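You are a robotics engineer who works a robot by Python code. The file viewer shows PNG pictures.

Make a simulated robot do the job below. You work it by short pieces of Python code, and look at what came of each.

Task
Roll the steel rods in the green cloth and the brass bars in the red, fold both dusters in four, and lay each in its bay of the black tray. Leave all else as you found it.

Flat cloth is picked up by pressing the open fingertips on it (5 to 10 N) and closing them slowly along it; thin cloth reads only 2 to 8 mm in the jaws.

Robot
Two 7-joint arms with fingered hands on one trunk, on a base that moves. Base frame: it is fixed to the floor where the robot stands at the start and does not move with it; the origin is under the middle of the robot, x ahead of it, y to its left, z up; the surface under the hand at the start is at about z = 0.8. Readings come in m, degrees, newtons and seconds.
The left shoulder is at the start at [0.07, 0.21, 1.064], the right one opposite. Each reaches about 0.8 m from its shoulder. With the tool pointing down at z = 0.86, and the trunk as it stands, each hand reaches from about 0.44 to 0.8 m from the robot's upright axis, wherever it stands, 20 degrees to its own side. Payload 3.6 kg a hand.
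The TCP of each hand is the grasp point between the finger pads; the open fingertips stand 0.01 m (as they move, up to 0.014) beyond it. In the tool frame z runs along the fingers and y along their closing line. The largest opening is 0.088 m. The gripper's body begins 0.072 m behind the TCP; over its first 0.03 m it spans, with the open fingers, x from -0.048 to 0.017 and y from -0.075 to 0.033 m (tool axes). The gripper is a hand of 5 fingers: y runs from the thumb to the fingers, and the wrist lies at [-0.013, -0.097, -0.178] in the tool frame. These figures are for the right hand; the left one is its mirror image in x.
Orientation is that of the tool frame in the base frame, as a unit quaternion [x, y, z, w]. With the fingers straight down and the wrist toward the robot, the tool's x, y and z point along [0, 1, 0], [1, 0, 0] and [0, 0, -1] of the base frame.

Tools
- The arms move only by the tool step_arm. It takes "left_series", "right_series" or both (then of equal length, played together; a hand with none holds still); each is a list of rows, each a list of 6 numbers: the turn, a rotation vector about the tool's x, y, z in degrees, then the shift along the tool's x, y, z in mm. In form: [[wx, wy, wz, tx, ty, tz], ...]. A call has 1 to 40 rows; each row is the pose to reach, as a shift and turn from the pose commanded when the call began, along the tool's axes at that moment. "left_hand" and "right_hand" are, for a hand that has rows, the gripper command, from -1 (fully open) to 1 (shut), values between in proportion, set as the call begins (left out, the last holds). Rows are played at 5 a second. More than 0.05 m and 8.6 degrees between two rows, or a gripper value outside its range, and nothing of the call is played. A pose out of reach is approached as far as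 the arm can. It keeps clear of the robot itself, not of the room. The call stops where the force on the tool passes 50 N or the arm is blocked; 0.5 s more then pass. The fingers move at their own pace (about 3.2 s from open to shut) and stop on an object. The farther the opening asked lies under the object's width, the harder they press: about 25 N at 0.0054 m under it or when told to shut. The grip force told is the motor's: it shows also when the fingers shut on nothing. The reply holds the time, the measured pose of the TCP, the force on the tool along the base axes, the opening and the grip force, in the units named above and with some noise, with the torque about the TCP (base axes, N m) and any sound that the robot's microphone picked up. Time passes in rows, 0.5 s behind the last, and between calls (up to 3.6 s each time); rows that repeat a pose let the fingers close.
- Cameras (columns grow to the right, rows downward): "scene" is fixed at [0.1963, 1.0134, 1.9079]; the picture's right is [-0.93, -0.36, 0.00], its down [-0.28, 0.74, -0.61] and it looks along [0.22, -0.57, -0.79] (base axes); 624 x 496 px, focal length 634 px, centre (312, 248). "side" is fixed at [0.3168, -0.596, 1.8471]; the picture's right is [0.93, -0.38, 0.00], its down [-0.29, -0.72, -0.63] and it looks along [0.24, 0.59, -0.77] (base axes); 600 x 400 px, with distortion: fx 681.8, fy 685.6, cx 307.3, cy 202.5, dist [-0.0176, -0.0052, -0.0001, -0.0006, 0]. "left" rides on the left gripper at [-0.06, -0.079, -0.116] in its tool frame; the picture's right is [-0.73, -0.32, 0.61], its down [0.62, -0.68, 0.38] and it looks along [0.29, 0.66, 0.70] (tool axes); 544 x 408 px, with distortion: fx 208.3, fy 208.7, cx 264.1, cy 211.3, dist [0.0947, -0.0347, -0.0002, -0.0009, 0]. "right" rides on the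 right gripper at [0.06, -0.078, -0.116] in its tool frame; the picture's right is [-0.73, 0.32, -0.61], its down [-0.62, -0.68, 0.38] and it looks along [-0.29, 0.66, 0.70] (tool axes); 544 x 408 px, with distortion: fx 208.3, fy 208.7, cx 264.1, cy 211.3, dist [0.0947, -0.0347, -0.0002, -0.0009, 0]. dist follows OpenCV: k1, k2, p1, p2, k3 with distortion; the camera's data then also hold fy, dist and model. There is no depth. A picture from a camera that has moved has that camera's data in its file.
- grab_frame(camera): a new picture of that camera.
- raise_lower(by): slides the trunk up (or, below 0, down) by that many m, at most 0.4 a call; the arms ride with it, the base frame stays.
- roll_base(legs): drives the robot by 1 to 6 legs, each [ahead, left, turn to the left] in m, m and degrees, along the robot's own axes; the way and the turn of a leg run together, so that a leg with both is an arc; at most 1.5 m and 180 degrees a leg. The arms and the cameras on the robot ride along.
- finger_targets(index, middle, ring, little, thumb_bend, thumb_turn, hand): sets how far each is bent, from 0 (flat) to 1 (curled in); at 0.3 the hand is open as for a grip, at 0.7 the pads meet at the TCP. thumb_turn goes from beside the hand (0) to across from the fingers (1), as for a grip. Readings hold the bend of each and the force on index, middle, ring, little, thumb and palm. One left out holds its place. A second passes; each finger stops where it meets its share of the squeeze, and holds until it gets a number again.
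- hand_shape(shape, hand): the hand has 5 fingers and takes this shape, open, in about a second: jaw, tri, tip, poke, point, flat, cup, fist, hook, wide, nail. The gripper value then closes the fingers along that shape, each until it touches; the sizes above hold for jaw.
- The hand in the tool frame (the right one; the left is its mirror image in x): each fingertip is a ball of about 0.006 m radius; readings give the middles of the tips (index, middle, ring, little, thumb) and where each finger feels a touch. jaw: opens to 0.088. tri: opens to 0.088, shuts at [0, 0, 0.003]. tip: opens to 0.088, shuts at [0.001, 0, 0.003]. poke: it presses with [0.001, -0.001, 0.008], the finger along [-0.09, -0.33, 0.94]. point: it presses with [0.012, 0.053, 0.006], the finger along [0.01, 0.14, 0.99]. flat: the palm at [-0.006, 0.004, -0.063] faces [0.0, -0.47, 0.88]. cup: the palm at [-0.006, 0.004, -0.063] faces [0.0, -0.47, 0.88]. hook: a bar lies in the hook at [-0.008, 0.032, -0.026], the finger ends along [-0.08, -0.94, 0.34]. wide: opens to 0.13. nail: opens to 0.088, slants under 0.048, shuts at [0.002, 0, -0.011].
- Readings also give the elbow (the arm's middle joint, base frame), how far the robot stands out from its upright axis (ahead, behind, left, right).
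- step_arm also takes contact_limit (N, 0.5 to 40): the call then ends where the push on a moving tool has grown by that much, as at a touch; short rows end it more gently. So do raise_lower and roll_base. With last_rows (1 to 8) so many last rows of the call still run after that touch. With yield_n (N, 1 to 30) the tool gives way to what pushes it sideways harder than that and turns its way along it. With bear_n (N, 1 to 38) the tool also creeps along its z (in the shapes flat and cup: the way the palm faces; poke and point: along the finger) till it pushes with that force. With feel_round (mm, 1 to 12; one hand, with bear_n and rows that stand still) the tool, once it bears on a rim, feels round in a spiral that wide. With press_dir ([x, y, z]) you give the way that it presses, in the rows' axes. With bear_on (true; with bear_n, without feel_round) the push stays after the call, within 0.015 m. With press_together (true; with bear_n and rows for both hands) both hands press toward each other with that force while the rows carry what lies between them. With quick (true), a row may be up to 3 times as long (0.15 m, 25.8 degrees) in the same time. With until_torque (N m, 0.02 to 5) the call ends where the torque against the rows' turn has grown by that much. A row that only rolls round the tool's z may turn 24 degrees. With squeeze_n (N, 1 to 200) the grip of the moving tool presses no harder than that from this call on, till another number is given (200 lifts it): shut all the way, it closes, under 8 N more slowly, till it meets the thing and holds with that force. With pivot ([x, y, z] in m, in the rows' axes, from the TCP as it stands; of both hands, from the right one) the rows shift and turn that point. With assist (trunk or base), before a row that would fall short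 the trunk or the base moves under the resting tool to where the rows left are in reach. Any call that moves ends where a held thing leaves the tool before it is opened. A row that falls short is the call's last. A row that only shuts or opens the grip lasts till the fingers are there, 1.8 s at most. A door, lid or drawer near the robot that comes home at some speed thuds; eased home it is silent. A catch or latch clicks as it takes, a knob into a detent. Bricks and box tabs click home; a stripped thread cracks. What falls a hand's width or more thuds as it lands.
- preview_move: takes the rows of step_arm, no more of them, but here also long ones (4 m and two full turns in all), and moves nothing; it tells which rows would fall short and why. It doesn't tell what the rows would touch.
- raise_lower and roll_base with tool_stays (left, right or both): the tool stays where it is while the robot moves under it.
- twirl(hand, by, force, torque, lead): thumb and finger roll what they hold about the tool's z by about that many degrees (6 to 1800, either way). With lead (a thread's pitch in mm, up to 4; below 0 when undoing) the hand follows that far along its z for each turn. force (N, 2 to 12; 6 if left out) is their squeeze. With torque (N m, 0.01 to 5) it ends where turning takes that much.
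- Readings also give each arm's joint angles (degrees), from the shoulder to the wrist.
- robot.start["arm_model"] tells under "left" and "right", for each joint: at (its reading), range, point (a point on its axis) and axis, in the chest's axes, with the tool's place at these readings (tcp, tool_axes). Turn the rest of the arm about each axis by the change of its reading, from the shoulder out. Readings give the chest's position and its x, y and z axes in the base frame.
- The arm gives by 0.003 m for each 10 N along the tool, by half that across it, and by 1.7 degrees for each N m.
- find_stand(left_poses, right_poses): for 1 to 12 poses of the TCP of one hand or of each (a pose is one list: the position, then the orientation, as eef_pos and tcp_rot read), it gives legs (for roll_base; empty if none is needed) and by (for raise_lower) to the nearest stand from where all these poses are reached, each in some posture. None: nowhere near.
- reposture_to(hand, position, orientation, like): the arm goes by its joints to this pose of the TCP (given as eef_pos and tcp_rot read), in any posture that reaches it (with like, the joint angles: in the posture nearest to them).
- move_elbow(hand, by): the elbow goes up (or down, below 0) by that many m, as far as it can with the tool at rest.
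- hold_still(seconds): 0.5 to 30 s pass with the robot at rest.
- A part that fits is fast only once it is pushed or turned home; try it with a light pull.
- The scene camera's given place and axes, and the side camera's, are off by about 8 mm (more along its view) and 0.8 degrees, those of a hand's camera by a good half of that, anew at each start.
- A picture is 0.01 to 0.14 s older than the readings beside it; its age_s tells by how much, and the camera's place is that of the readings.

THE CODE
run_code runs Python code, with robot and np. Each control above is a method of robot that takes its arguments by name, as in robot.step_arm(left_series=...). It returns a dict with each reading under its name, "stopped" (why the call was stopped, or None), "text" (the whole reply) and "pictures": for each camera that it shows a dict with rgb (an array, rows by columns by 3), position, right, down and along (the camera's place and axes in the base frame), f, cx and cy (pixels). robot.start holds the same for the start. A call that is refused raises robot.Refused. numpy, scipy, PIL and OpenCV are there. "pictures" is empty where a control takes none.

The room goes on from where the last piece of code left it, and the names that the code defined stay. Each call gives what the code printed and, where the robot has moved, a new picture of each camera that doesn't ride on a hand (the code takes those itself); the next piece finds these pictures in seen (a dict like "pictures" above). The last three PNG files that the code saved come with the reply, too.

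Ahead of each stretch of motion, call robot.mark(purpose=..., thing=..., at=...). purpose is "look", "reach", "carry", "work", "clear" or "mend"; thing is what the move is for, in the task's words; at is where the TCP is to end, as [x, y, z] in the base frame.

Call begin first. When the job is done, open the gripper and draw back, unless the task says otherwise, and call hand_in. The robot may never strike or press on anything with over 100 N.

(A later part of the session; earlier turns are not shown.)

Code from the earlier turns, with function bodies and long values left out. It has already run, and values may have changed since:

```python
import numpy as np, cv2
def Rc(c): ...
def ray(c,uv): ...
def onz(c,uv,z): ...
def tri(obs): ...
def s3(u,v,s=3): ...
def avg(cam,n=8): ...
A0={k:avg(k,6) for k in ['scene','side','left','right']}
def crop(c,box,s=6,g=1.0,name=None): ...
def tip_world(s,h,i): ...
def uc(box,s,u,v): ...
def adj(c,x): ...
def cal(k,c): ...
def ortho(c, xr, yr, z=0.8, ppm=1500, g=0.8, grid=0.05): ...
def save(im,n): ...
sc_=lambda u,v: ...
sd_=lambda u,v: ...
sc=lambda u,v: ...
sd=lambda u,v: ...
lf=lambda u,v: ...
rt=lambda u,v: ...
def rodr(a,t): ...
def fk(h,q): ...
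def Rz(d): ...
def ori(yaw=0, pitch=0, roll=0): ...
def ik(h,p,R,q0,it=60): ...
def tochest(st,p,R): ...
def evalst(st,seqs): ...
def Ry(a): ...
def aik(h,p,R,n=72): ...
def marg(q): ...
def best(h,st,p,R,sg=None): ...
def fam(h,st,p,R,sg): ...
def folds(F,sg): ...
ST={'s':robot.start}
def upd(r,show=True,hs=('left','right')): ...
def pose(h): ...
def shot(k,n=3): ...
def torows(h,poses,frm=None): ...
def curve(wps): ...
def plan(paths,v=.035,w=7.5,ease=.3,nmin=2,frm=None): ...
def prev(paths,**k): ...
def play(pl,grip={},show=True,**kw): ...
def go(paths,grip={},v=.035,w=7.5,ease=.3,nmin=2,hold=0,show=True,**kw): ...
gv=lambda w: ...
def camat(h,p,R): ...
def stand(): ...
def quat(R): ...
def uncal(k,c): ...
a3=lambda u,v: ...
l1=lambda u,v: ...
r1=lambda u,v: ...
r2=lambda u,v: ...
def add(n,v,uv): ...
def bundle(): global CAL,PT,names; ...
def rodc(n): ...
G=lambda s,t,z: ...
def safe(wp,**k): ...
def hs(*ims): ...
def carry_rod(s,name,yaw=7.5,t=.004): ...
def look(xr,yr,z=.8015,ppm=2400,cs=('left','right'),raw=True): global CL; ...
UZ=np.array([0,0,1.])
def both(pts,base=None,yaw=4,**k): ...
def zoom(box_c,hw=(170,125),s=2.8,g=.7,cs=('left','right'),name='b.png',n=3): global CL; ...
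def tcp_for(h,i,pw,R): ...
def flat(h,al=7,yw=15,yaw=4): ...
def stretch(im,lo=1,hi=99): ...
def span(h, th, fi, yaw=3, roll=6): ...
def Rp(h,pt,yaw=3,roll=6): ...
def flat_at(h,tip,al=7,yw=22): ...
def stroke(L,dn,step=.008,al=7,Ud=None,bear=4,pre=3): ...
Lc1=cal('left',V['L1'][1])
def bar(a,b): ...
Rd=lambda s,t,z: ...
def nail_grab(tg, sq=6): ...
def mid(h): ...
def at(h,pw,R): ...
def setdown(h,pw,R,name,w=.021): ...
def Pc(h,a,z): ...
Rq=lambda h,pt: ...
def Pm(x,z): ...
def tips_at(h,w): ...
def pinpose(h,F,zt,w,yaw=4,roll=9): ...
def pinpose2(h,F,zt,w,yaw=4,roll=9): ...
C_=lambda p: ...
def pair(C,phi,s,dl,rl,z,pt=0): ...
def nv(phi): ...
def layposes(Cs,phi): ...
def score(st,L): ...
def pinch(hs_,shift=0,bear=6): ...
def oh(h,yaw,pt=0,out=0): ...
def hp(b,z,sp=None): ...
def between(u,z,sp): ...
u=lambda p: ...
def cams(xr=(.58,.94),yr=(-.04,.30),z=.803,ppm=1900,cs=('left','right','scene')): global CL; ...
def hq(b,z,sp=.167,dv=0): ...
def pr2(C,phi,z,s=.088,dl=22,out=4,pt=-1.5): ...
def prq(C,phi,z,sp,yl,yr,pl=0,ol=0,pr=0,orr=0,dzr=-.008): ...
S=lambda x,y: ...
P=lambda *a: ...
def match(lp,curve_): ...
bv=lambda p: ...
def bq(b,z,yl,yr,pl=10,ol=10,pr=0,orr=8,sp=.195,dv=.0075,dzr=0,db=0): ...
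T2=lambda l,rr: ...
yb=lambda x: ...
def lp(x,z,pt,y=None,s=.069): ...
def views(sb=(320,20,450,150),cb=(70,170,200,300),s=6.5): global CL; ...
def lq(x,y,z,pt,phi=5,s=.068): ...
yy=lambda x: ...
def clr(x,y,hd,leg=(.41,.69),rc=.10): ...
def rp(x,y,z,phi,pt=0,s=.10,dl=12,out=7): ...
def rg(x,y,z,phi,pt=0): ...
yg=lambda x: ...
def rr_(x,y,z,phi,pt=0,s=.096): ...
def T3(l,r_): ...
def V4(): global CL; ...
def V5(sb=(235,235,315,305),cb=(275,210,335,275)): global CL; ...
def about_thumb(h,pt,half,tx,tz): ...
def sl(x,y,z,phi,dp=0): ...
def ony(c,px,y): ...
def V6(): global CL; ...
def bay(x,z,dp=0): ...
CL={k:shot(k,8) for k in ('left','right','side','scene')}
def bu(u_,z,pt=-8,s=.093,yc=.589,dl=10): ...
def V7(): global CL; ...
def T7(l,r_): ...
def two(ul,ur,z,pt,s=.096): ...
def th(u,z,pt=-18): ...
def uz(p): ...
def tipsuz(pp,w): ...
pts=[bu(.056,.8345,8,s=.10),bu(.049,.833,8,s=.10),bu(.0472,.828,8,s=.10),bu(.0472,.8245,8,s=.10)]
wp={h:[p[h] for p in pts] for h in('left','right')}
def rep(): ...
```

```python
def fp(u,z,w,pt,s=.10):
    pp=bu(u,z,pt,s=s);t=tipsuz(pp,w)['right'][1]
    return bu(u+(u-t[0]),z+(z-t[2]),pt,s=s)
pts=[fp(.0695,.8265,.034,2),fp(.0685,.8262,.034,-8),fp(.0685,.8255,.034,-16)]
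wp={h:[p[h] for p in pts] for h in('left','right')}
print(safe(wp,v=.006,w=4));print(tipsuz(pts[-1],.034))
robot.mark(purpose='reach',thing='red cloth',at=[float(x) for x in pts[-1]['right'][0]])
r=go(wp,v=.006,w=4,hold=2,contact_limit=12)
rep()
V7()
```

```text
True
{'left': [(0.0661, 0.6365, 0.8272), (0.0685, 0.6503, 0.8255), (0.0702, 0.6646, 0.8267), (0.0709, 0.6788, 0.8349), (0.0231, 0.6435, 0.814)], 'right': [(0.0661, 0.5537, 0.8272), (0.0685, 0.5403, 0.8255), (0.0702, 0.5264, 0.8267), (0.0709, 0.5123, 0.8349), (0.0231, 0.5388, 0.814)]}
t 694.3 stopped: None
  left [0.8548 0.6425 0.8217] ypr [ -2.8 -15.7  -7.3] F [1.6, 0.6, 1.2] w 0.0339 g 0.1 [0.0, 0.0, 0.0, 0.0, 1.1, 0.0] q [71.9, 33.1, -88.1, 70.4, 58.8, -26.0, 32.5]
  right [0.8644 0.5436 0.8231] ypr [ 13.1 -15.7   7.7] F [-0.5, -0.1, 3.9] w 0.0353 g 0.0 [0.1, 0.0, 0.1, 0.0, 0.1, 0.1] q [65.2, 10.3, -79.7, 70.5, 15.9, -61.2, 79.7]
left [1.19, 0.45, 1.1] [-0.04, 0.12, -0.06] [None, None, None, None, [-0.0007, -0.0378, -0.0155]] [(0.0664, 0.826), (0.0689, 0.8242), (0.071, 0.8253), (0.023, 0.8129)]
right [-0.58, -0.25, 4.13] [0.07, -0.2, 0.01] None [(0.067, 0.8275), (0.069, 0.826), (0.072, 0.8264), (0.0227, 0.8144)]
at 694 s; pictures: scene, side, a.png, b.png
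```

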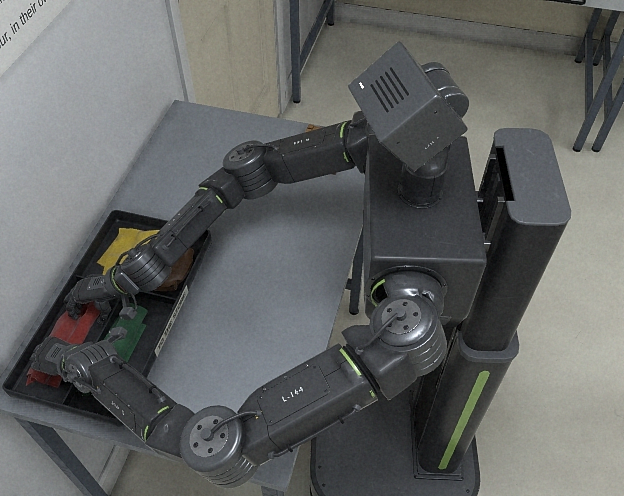

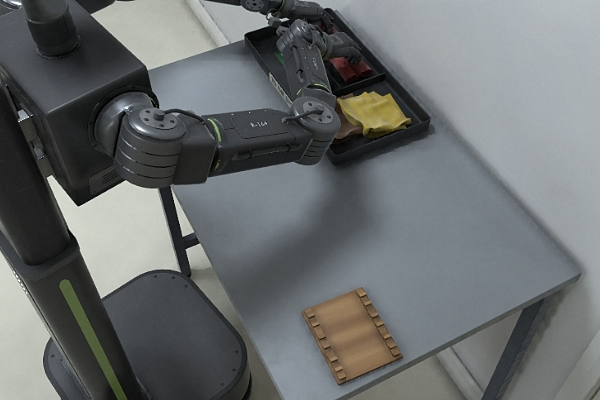

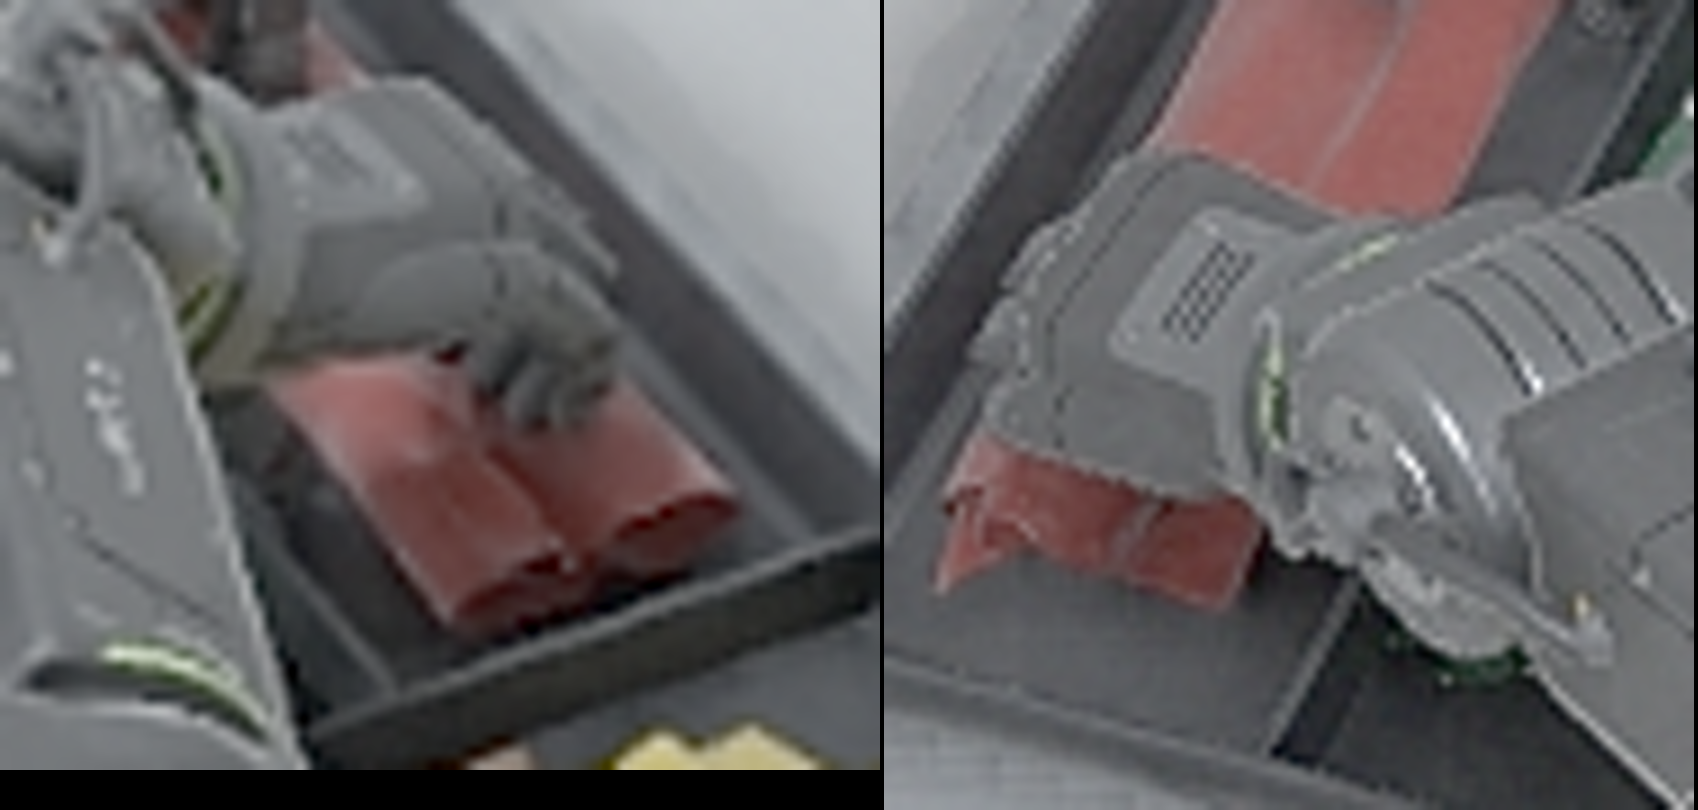

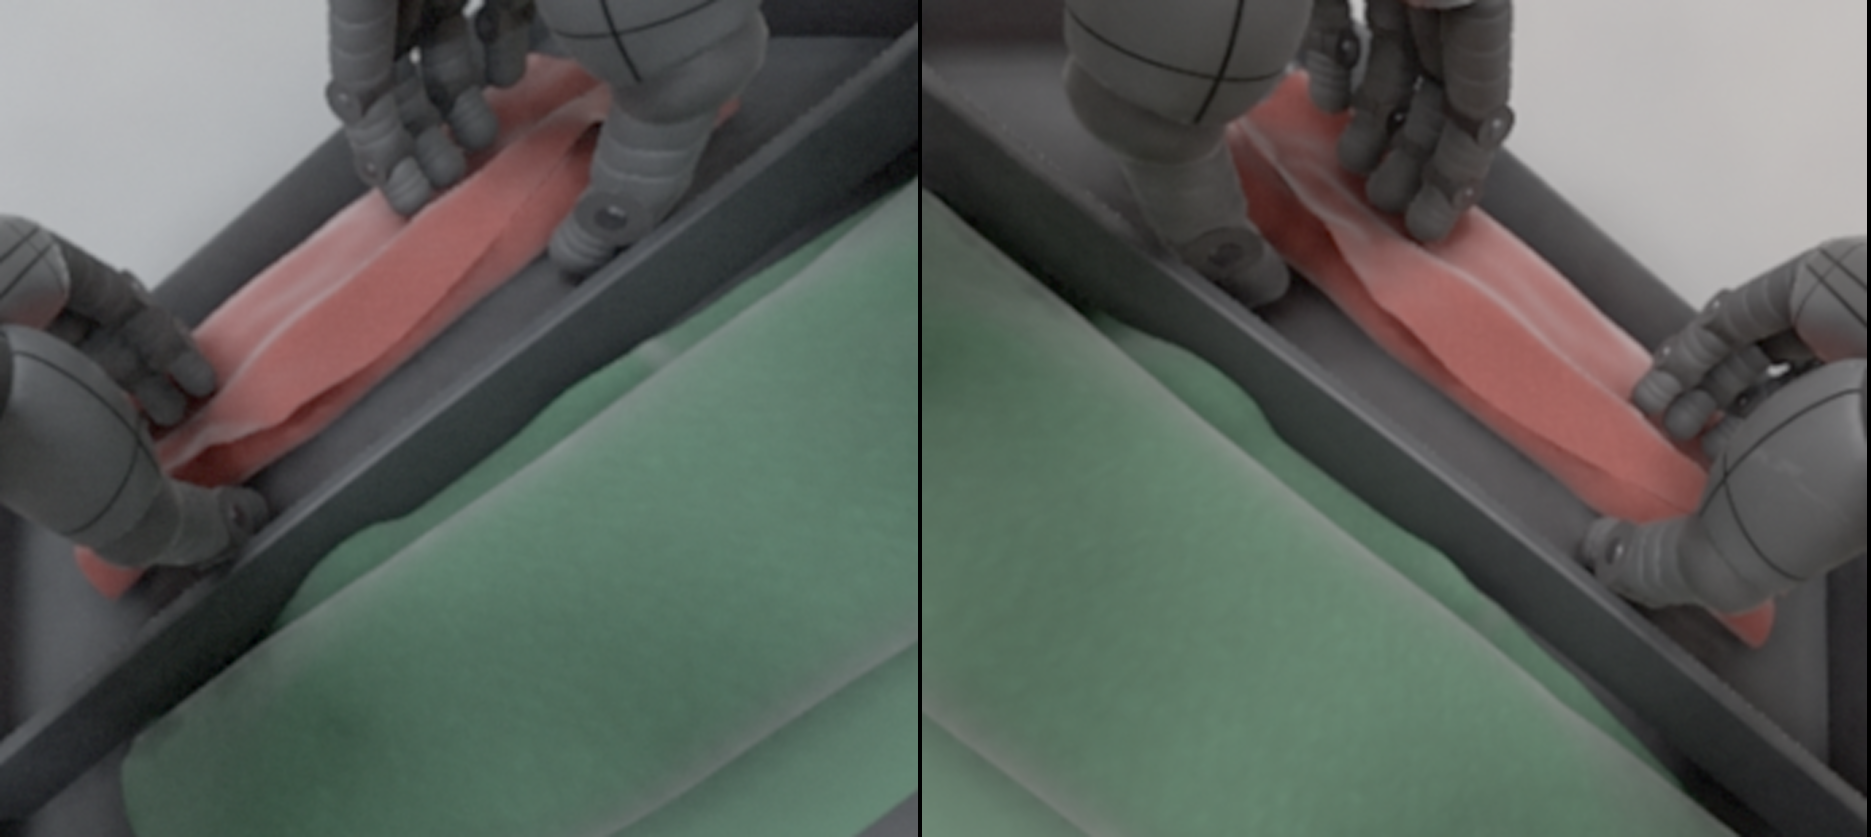

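```python
pts=[fp(.0685,.8257,.016,-22)]
wp={h:[p[h] for p in pts] for h in('left','right')}
print(safe(wp,v=.003,w=2.0));print(tipsuz(pts[-1],.016))
robot.mark(purpose='work',thing='red cloth',at=[float(x) for x in pts[-1]['right'][0]])
r=go(wp,{'left':gv(.016),'right':gv(.016)},v=.0035,w=2.2,ease=0,hold=2,squeeze_n=20)
rep()
V7()
```

```text
True
{'left': [(0.0661, 0.6379, 0.8275), (0.0685, 0.6517, 0.8257), (0.0699, 0.666, 0.8268), (0.0695, 0.6803, 0.8348), (0.0412, 0.6437, 0.8164)], 'right': [(0.0661, 0.5523, 0.8275), (0.0685, 0.5389, 0.8257), (0.0699, 0.5249, 0.8268), (0.0695, 0.5106, 0.8348), (0.0412, 0.5419, 0.8164)]}
t 695.9 stopped: None
  left [0.8628 0.6441 0.8249] ypr [ -1.8 -21.9  -7.4] F [0.3, 0.0, 2.3] w 0.0104 g 4.2 [0.0, 0.1, 0.1, 0.1, 0.1, 0.1] q [67.7, 33.5, -83.3, 71.0, 47.0, -22.0, 39.3]
  right [0.8712 0.5438 0.8238] ypr [ 13.1 -21.5   7.1] F [-1.0, -0.7, 2.5] w 0.0112 g 3.7 [0.1, 0.1, 0.0, 0.1, 0.4, 0.0] q [64.0, 10.4, -80.8, 70.8, 7.8, -60.1, 84.0]
left [0.27, 0.09, 1.13] [0.02, 0.02, -0.01] None [(0.0613, 0.8278), (0.0616, 0.8248), (0.0636, 0.8255), (0.0505, 0.8251)]
right [-1.08, -0.58, 2.91] [0.08, -0.11, 0.04] [None, None, None, None, [-0.0029, -0.0045, 0.0067]] [(0.0601, 0.826), (0.0629, 0.8243), (0.0641, 0.8236), (0.0484, 0.8235)]
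at 696 s; pictures: scene, side, a.png, b.png
```

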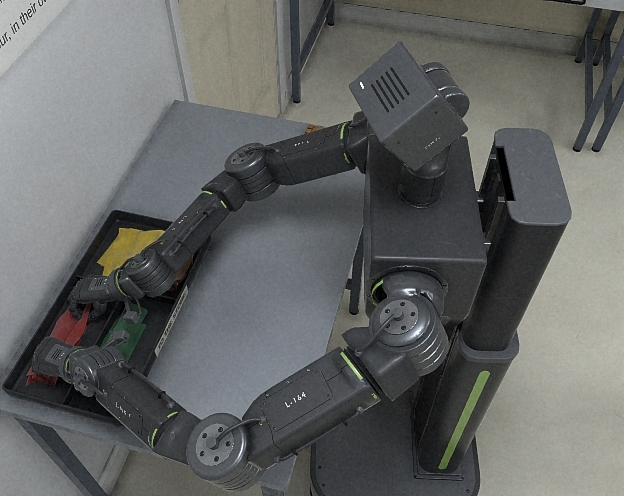

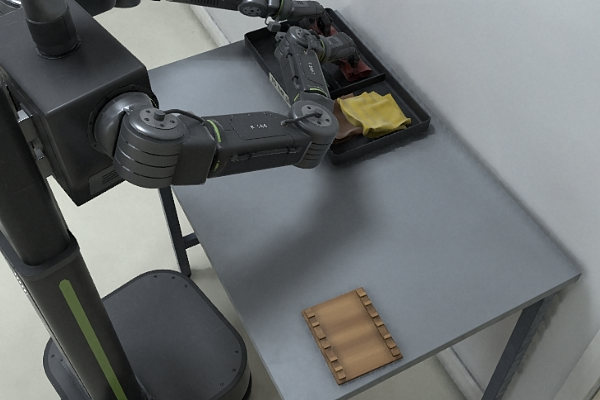

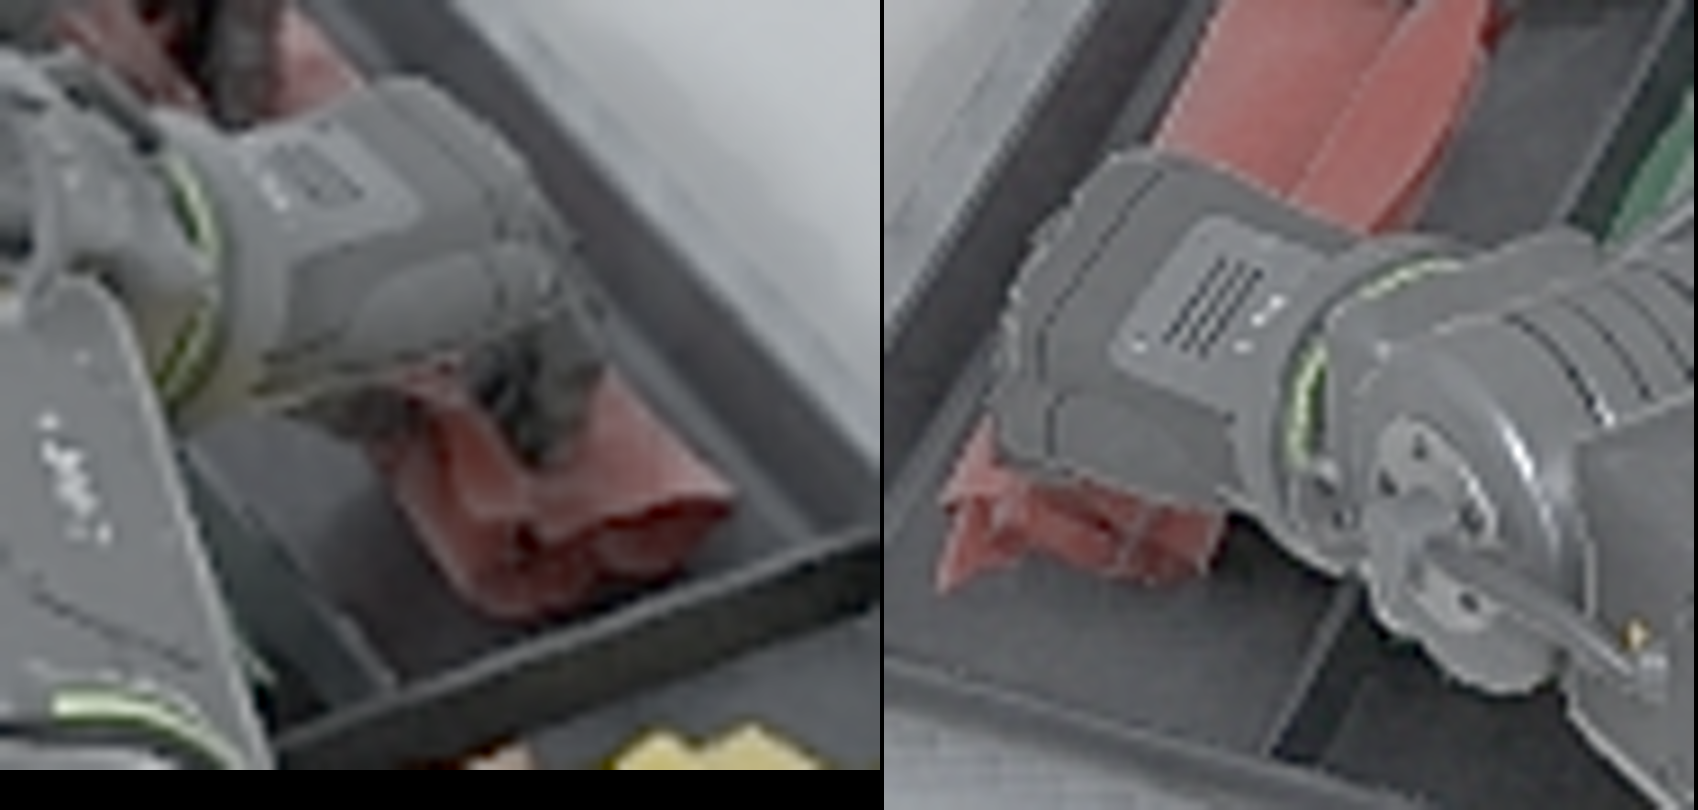

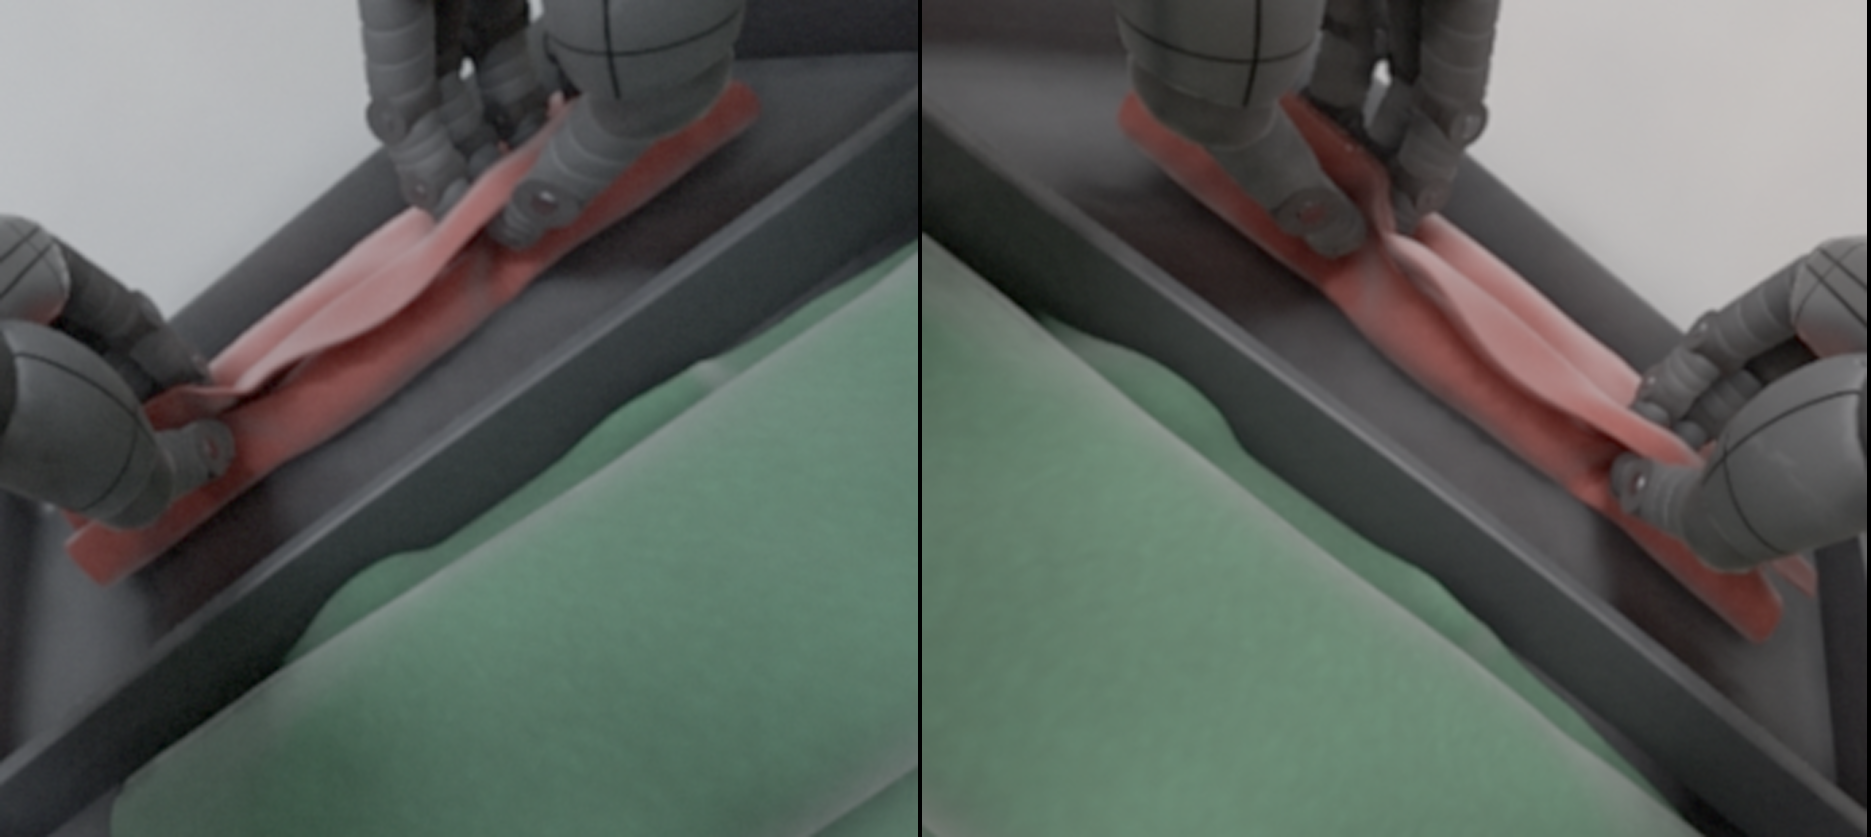

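```python
r=ST['s']
for h in('left','right'): print(h,r[h+'_bend'],np.round(r[h+'_fingertips'],4).tolist(),[uz(tip_world(r,h,i)) for i in range(5)])
save(hs(crop(CL['left'],(330,100,440,210),8,.45),crop(CL['right'],(220,200,330,310),8,.45)),'a.png')
save(hs(crop(CL['left'],(210,190,320,300),8,.45),crop(CL['right'],(100,100,210,210),8,.45)),'b.png')
```

```text
left [0.68, 0.69, 0.69, 0.69, 0.66, 1.0] [[-0.005, 0.0099, 0.0015], [0.0082, 0.0076, 0.0021], [0.0226, 0.008, -0.0004], [0.036, 0.0091, -0.0103], [-0.0013, -0.0016, -0.0007]] [(0.0613, 0.6387, 0.8278), (0.0616, 0.6517, 0.8248), (0.0636, 0.6663, 0.8255), (0.0634, 0.6809, 0.8335), (0.0505, 0.643, 0.8251)]
right [0.69, 0.67, 0.68, 0.69, 0.66, 1.0] [[0.0051, 0.0095, 0.002], [-0.0092, 0.0097, 0.0022], [-0.024, 0.0087, 0.0007], [-0.036, 0.0092, -0.0104], [0.0009, -0.003, -0.0008]] [(0.0601, 0.5511, 0.826), (0.0629, 0.5375, 0.8243), (0.0641, 0.5228, 0.8236), (0.0629, 0.5092, 0.8326), (0.0484, 0.5439, 0.8235)]
at 696 s; pictures: a.png, b.png
```

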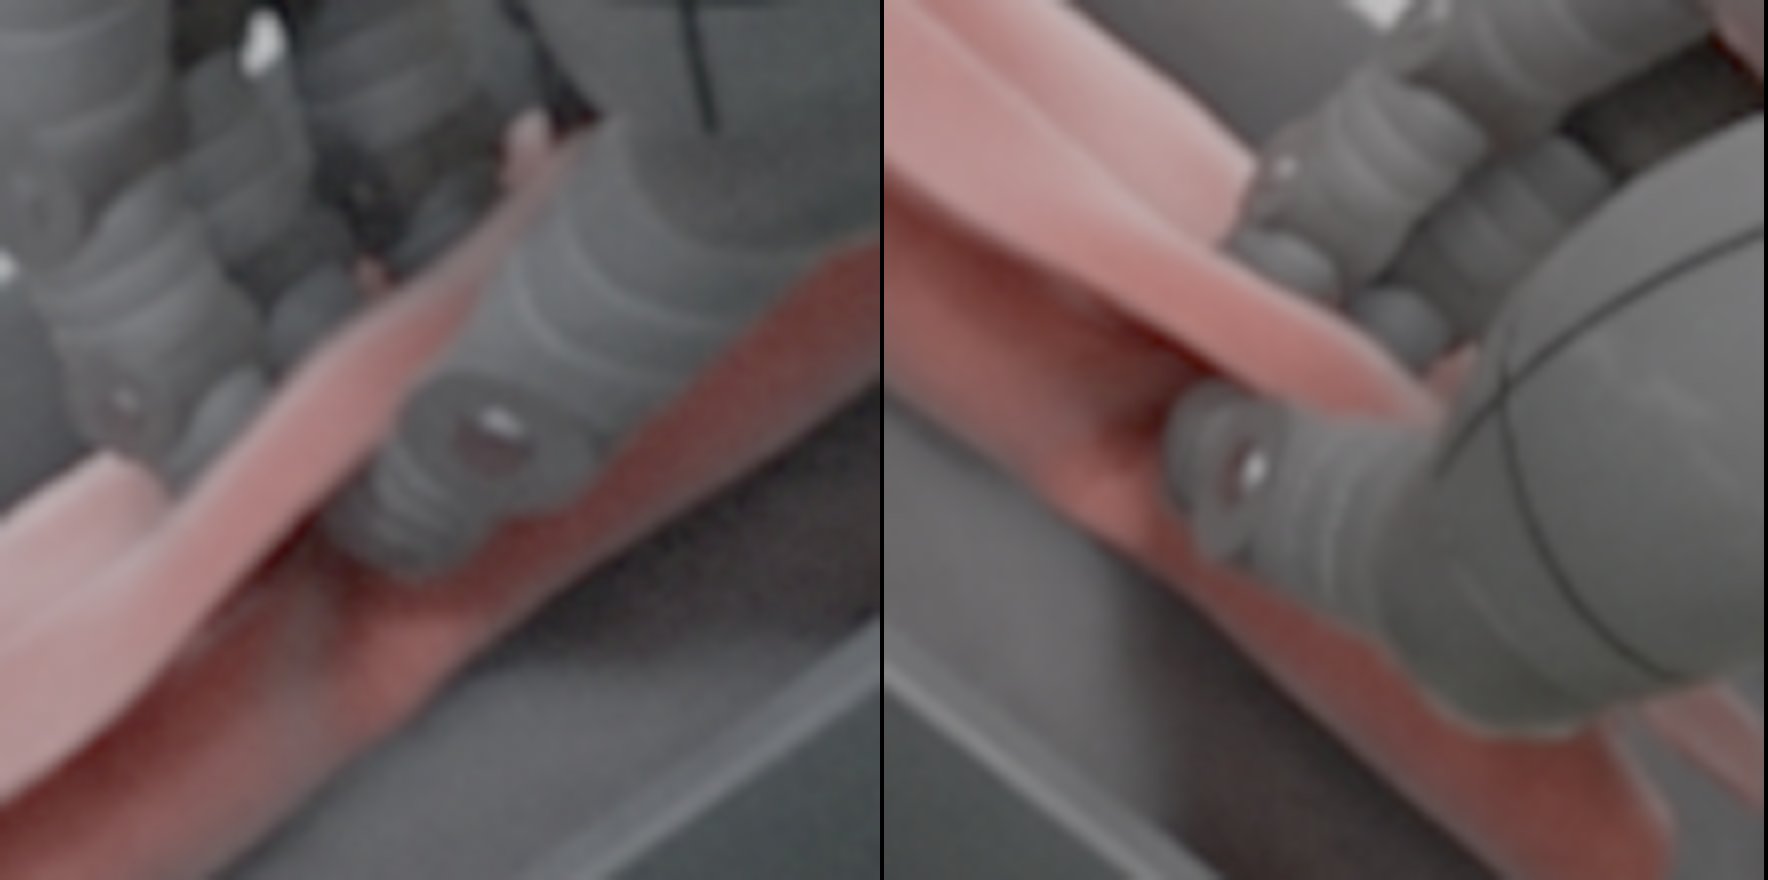

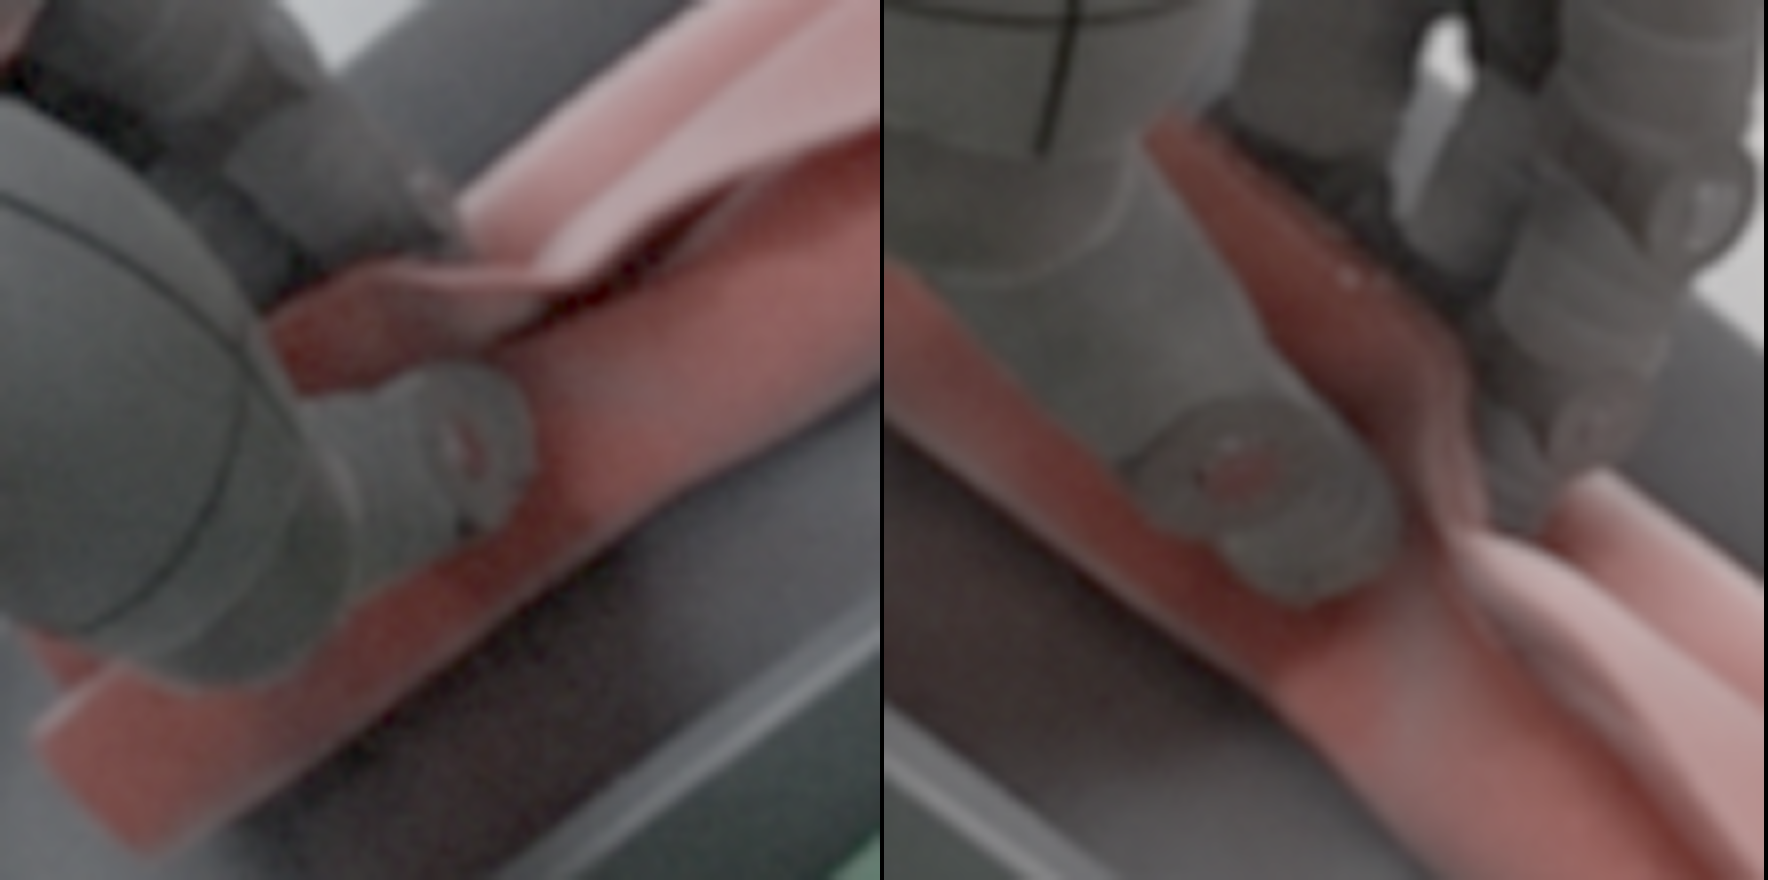

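```python
p0_={h:pose(h) for h in('left','right')}
pp=bu(.056,.841,-16,s=.10)
pl={h:[(p0_[h][0]+UZ*.001,p0_[h][1])]*4+plan({h:[pp[h]]},v=.004,w=2,frm={h:(p0_[h][0]+UZ*.001,p0_[h][1])},nmin=6)[h] for h in pp}
print([len(v_) for v_ in pl.values()])
n=max(len(v_) for v_ in pl.values())
pl={h:v_+[v_[-1]]*(n-len(v_)+2) for h,v_ in pl.items()}
robot.mark(purpose='work',thing='red cloth',at=[float(x) for x in pp['right'][0]])
r=play(pl,{'left':1,'right':1},squeeze_n=18)
rep()
V7()
```

```text
[10, 10]
t 700.0 stopped: None
  left [0.867  0.644  0.8397] ypr [ -2.6 -15.7  -7.4] F [0.0, 0.5, -1.1] w 0.0014 g 18.4 [0.0, 0.0, 0.1, 0.1, 0.0, 0.0] q [74.3, 31.8, -88.2, 68.2, 63.1, -27.2, 29.5]
  right [0.8772 0.5444 0.8393] ypr [ 12.8 -16.    7.1] F [-1.0, -1.4, -2.1] w 0.0 g 18.3 [0.0, 0.0, 0.0, 0.0, 0.0, 0.0] q [66.7, 9.7, -78.3, 68.8, 17.3, -61.4, 77.4]
left [0.39, 0.47, -1.15] [-0.06, -0.07, -0.02] None [(0.0636, 0.8401), (0.0634, 0.8373), (0.0618, 0.8356), (0.0545, 0.8385)]
right [-1.08, -1.08, -1.74] [0.16, -0.16, 0.02] None [(0.0605, 0.8368), (0.0624, 0.8351), (0.0594, 0.8373), (0.0521, 0.8356)]
at 700 s; pictures: scene, side, a.png, b.png
```

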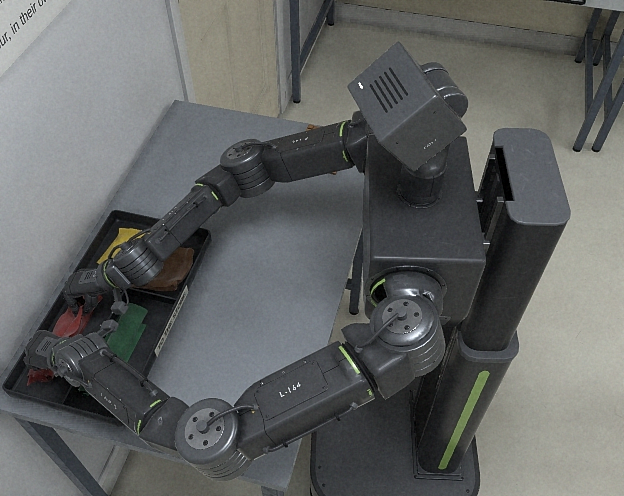

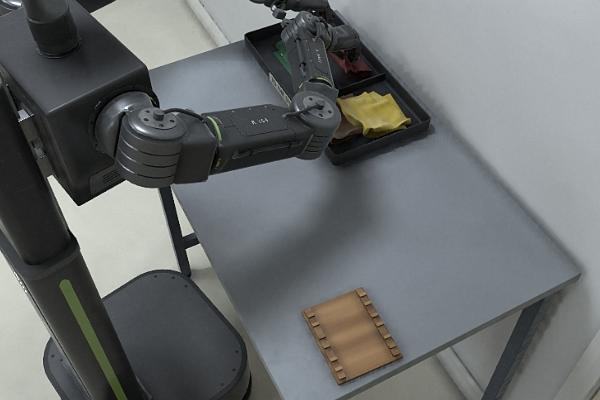

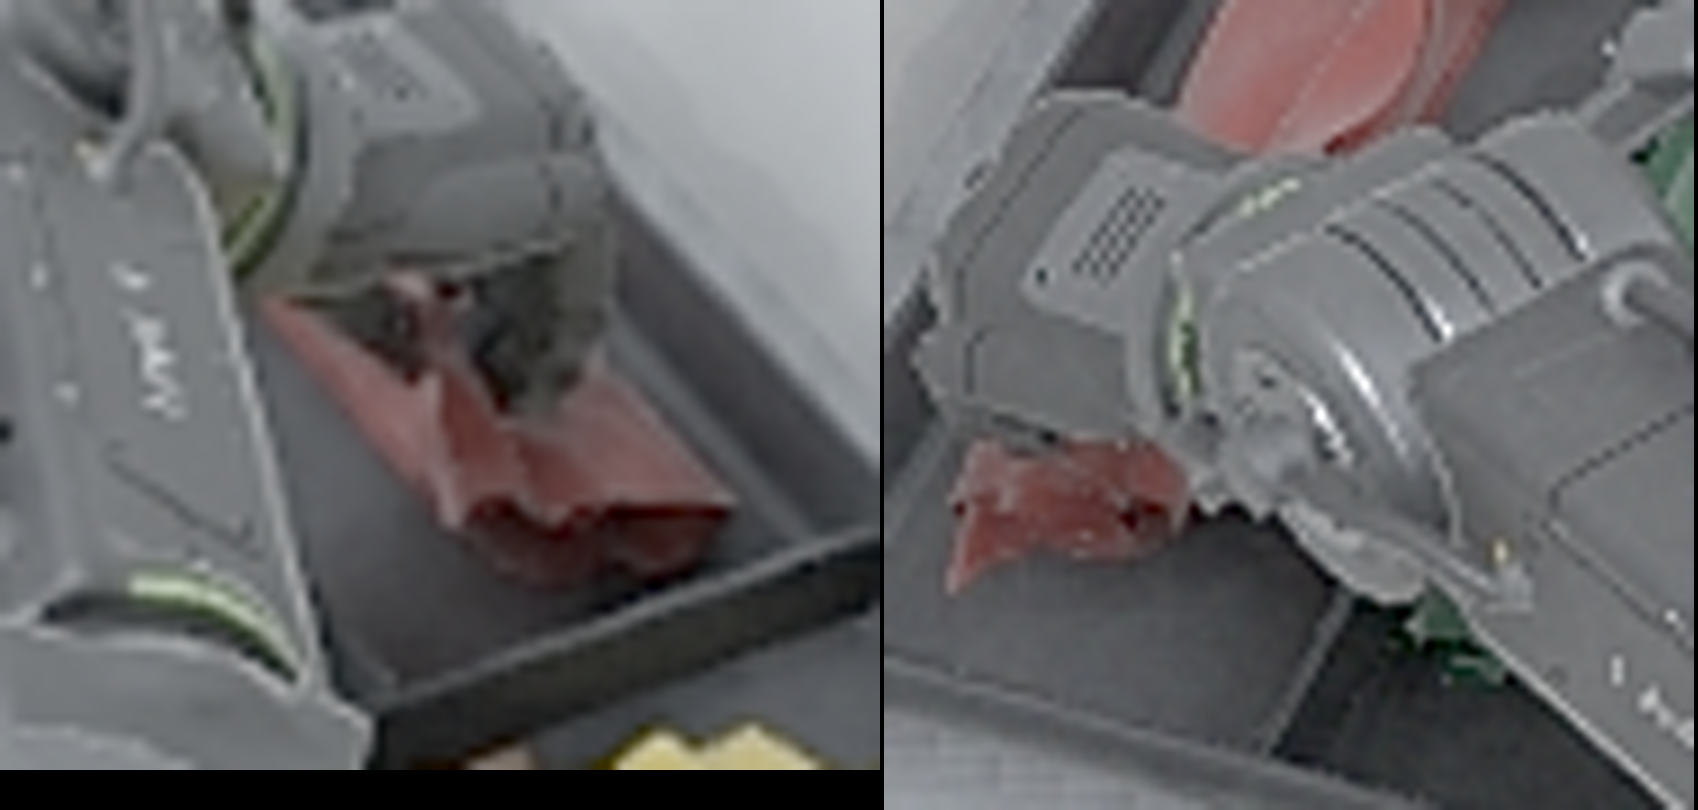

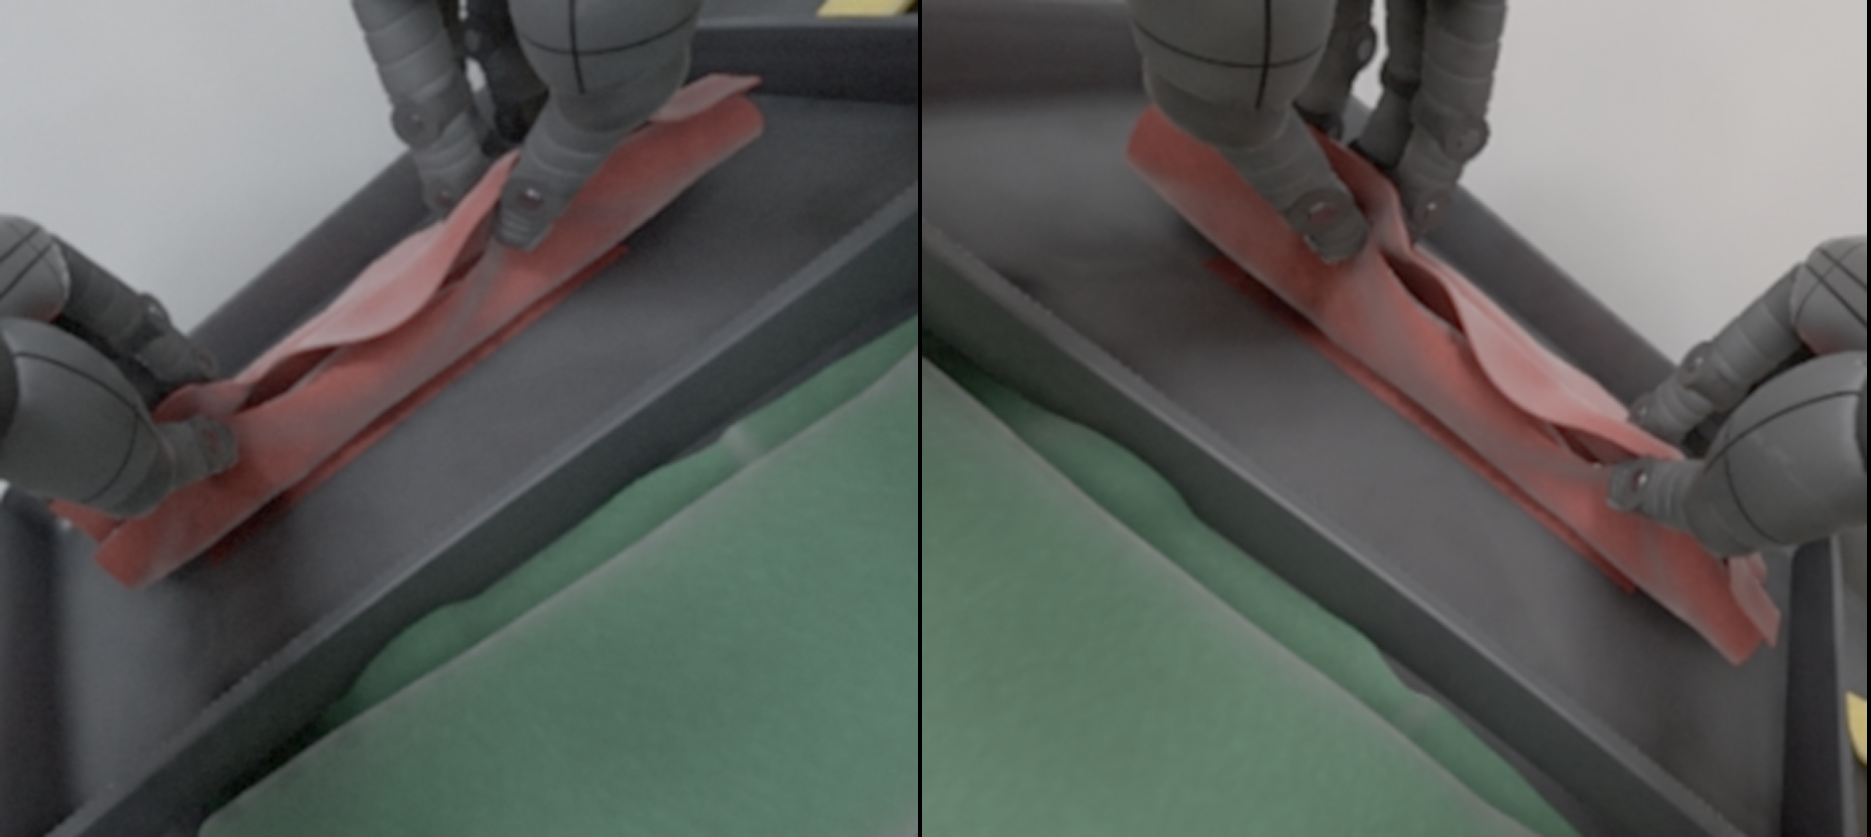

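```python
for nm,a,b in [('Lend',(215,560),(1205,262)),('Rend',(625,250),(1635,590)),('foldL',(135,588),(1130,155)),('foldR',(762,125),(1740,662))]:
    p,e=T7(a,b);print(nm,uz(p),e)
L5=shot('left',10);R5=shot('right',10)
save(hs(crop(L5,(240,230,340,310),9,.45),crop(R5,(85,150,185,230),9,.45)),'a.png')
save(hs(crop(L5,(360,140,460,220),9,.45),crop(R5,(200,245,300,325),9,.45)),'b.png')
```

```text
Lend (0.0531, 0.6666, 0.8039) [array([-0.2, -0.2]), array([-0.2,  0.2])]
Rend (0.0546, 0.5168, 0.8008) [array([-1.4, -1.1]), array([-0.9,  1.5])]
foldL (0.0463, 0.6838, 0.8245) [array([-0.8, -1.1]), array([-1.3,  1.1])]
foldR (0.0342, 0.4947, 0.8289) [array([-1.3, -0.8]), array([-0.6,  1.2])]
at 700 s; pictures: a.png, b.png
```

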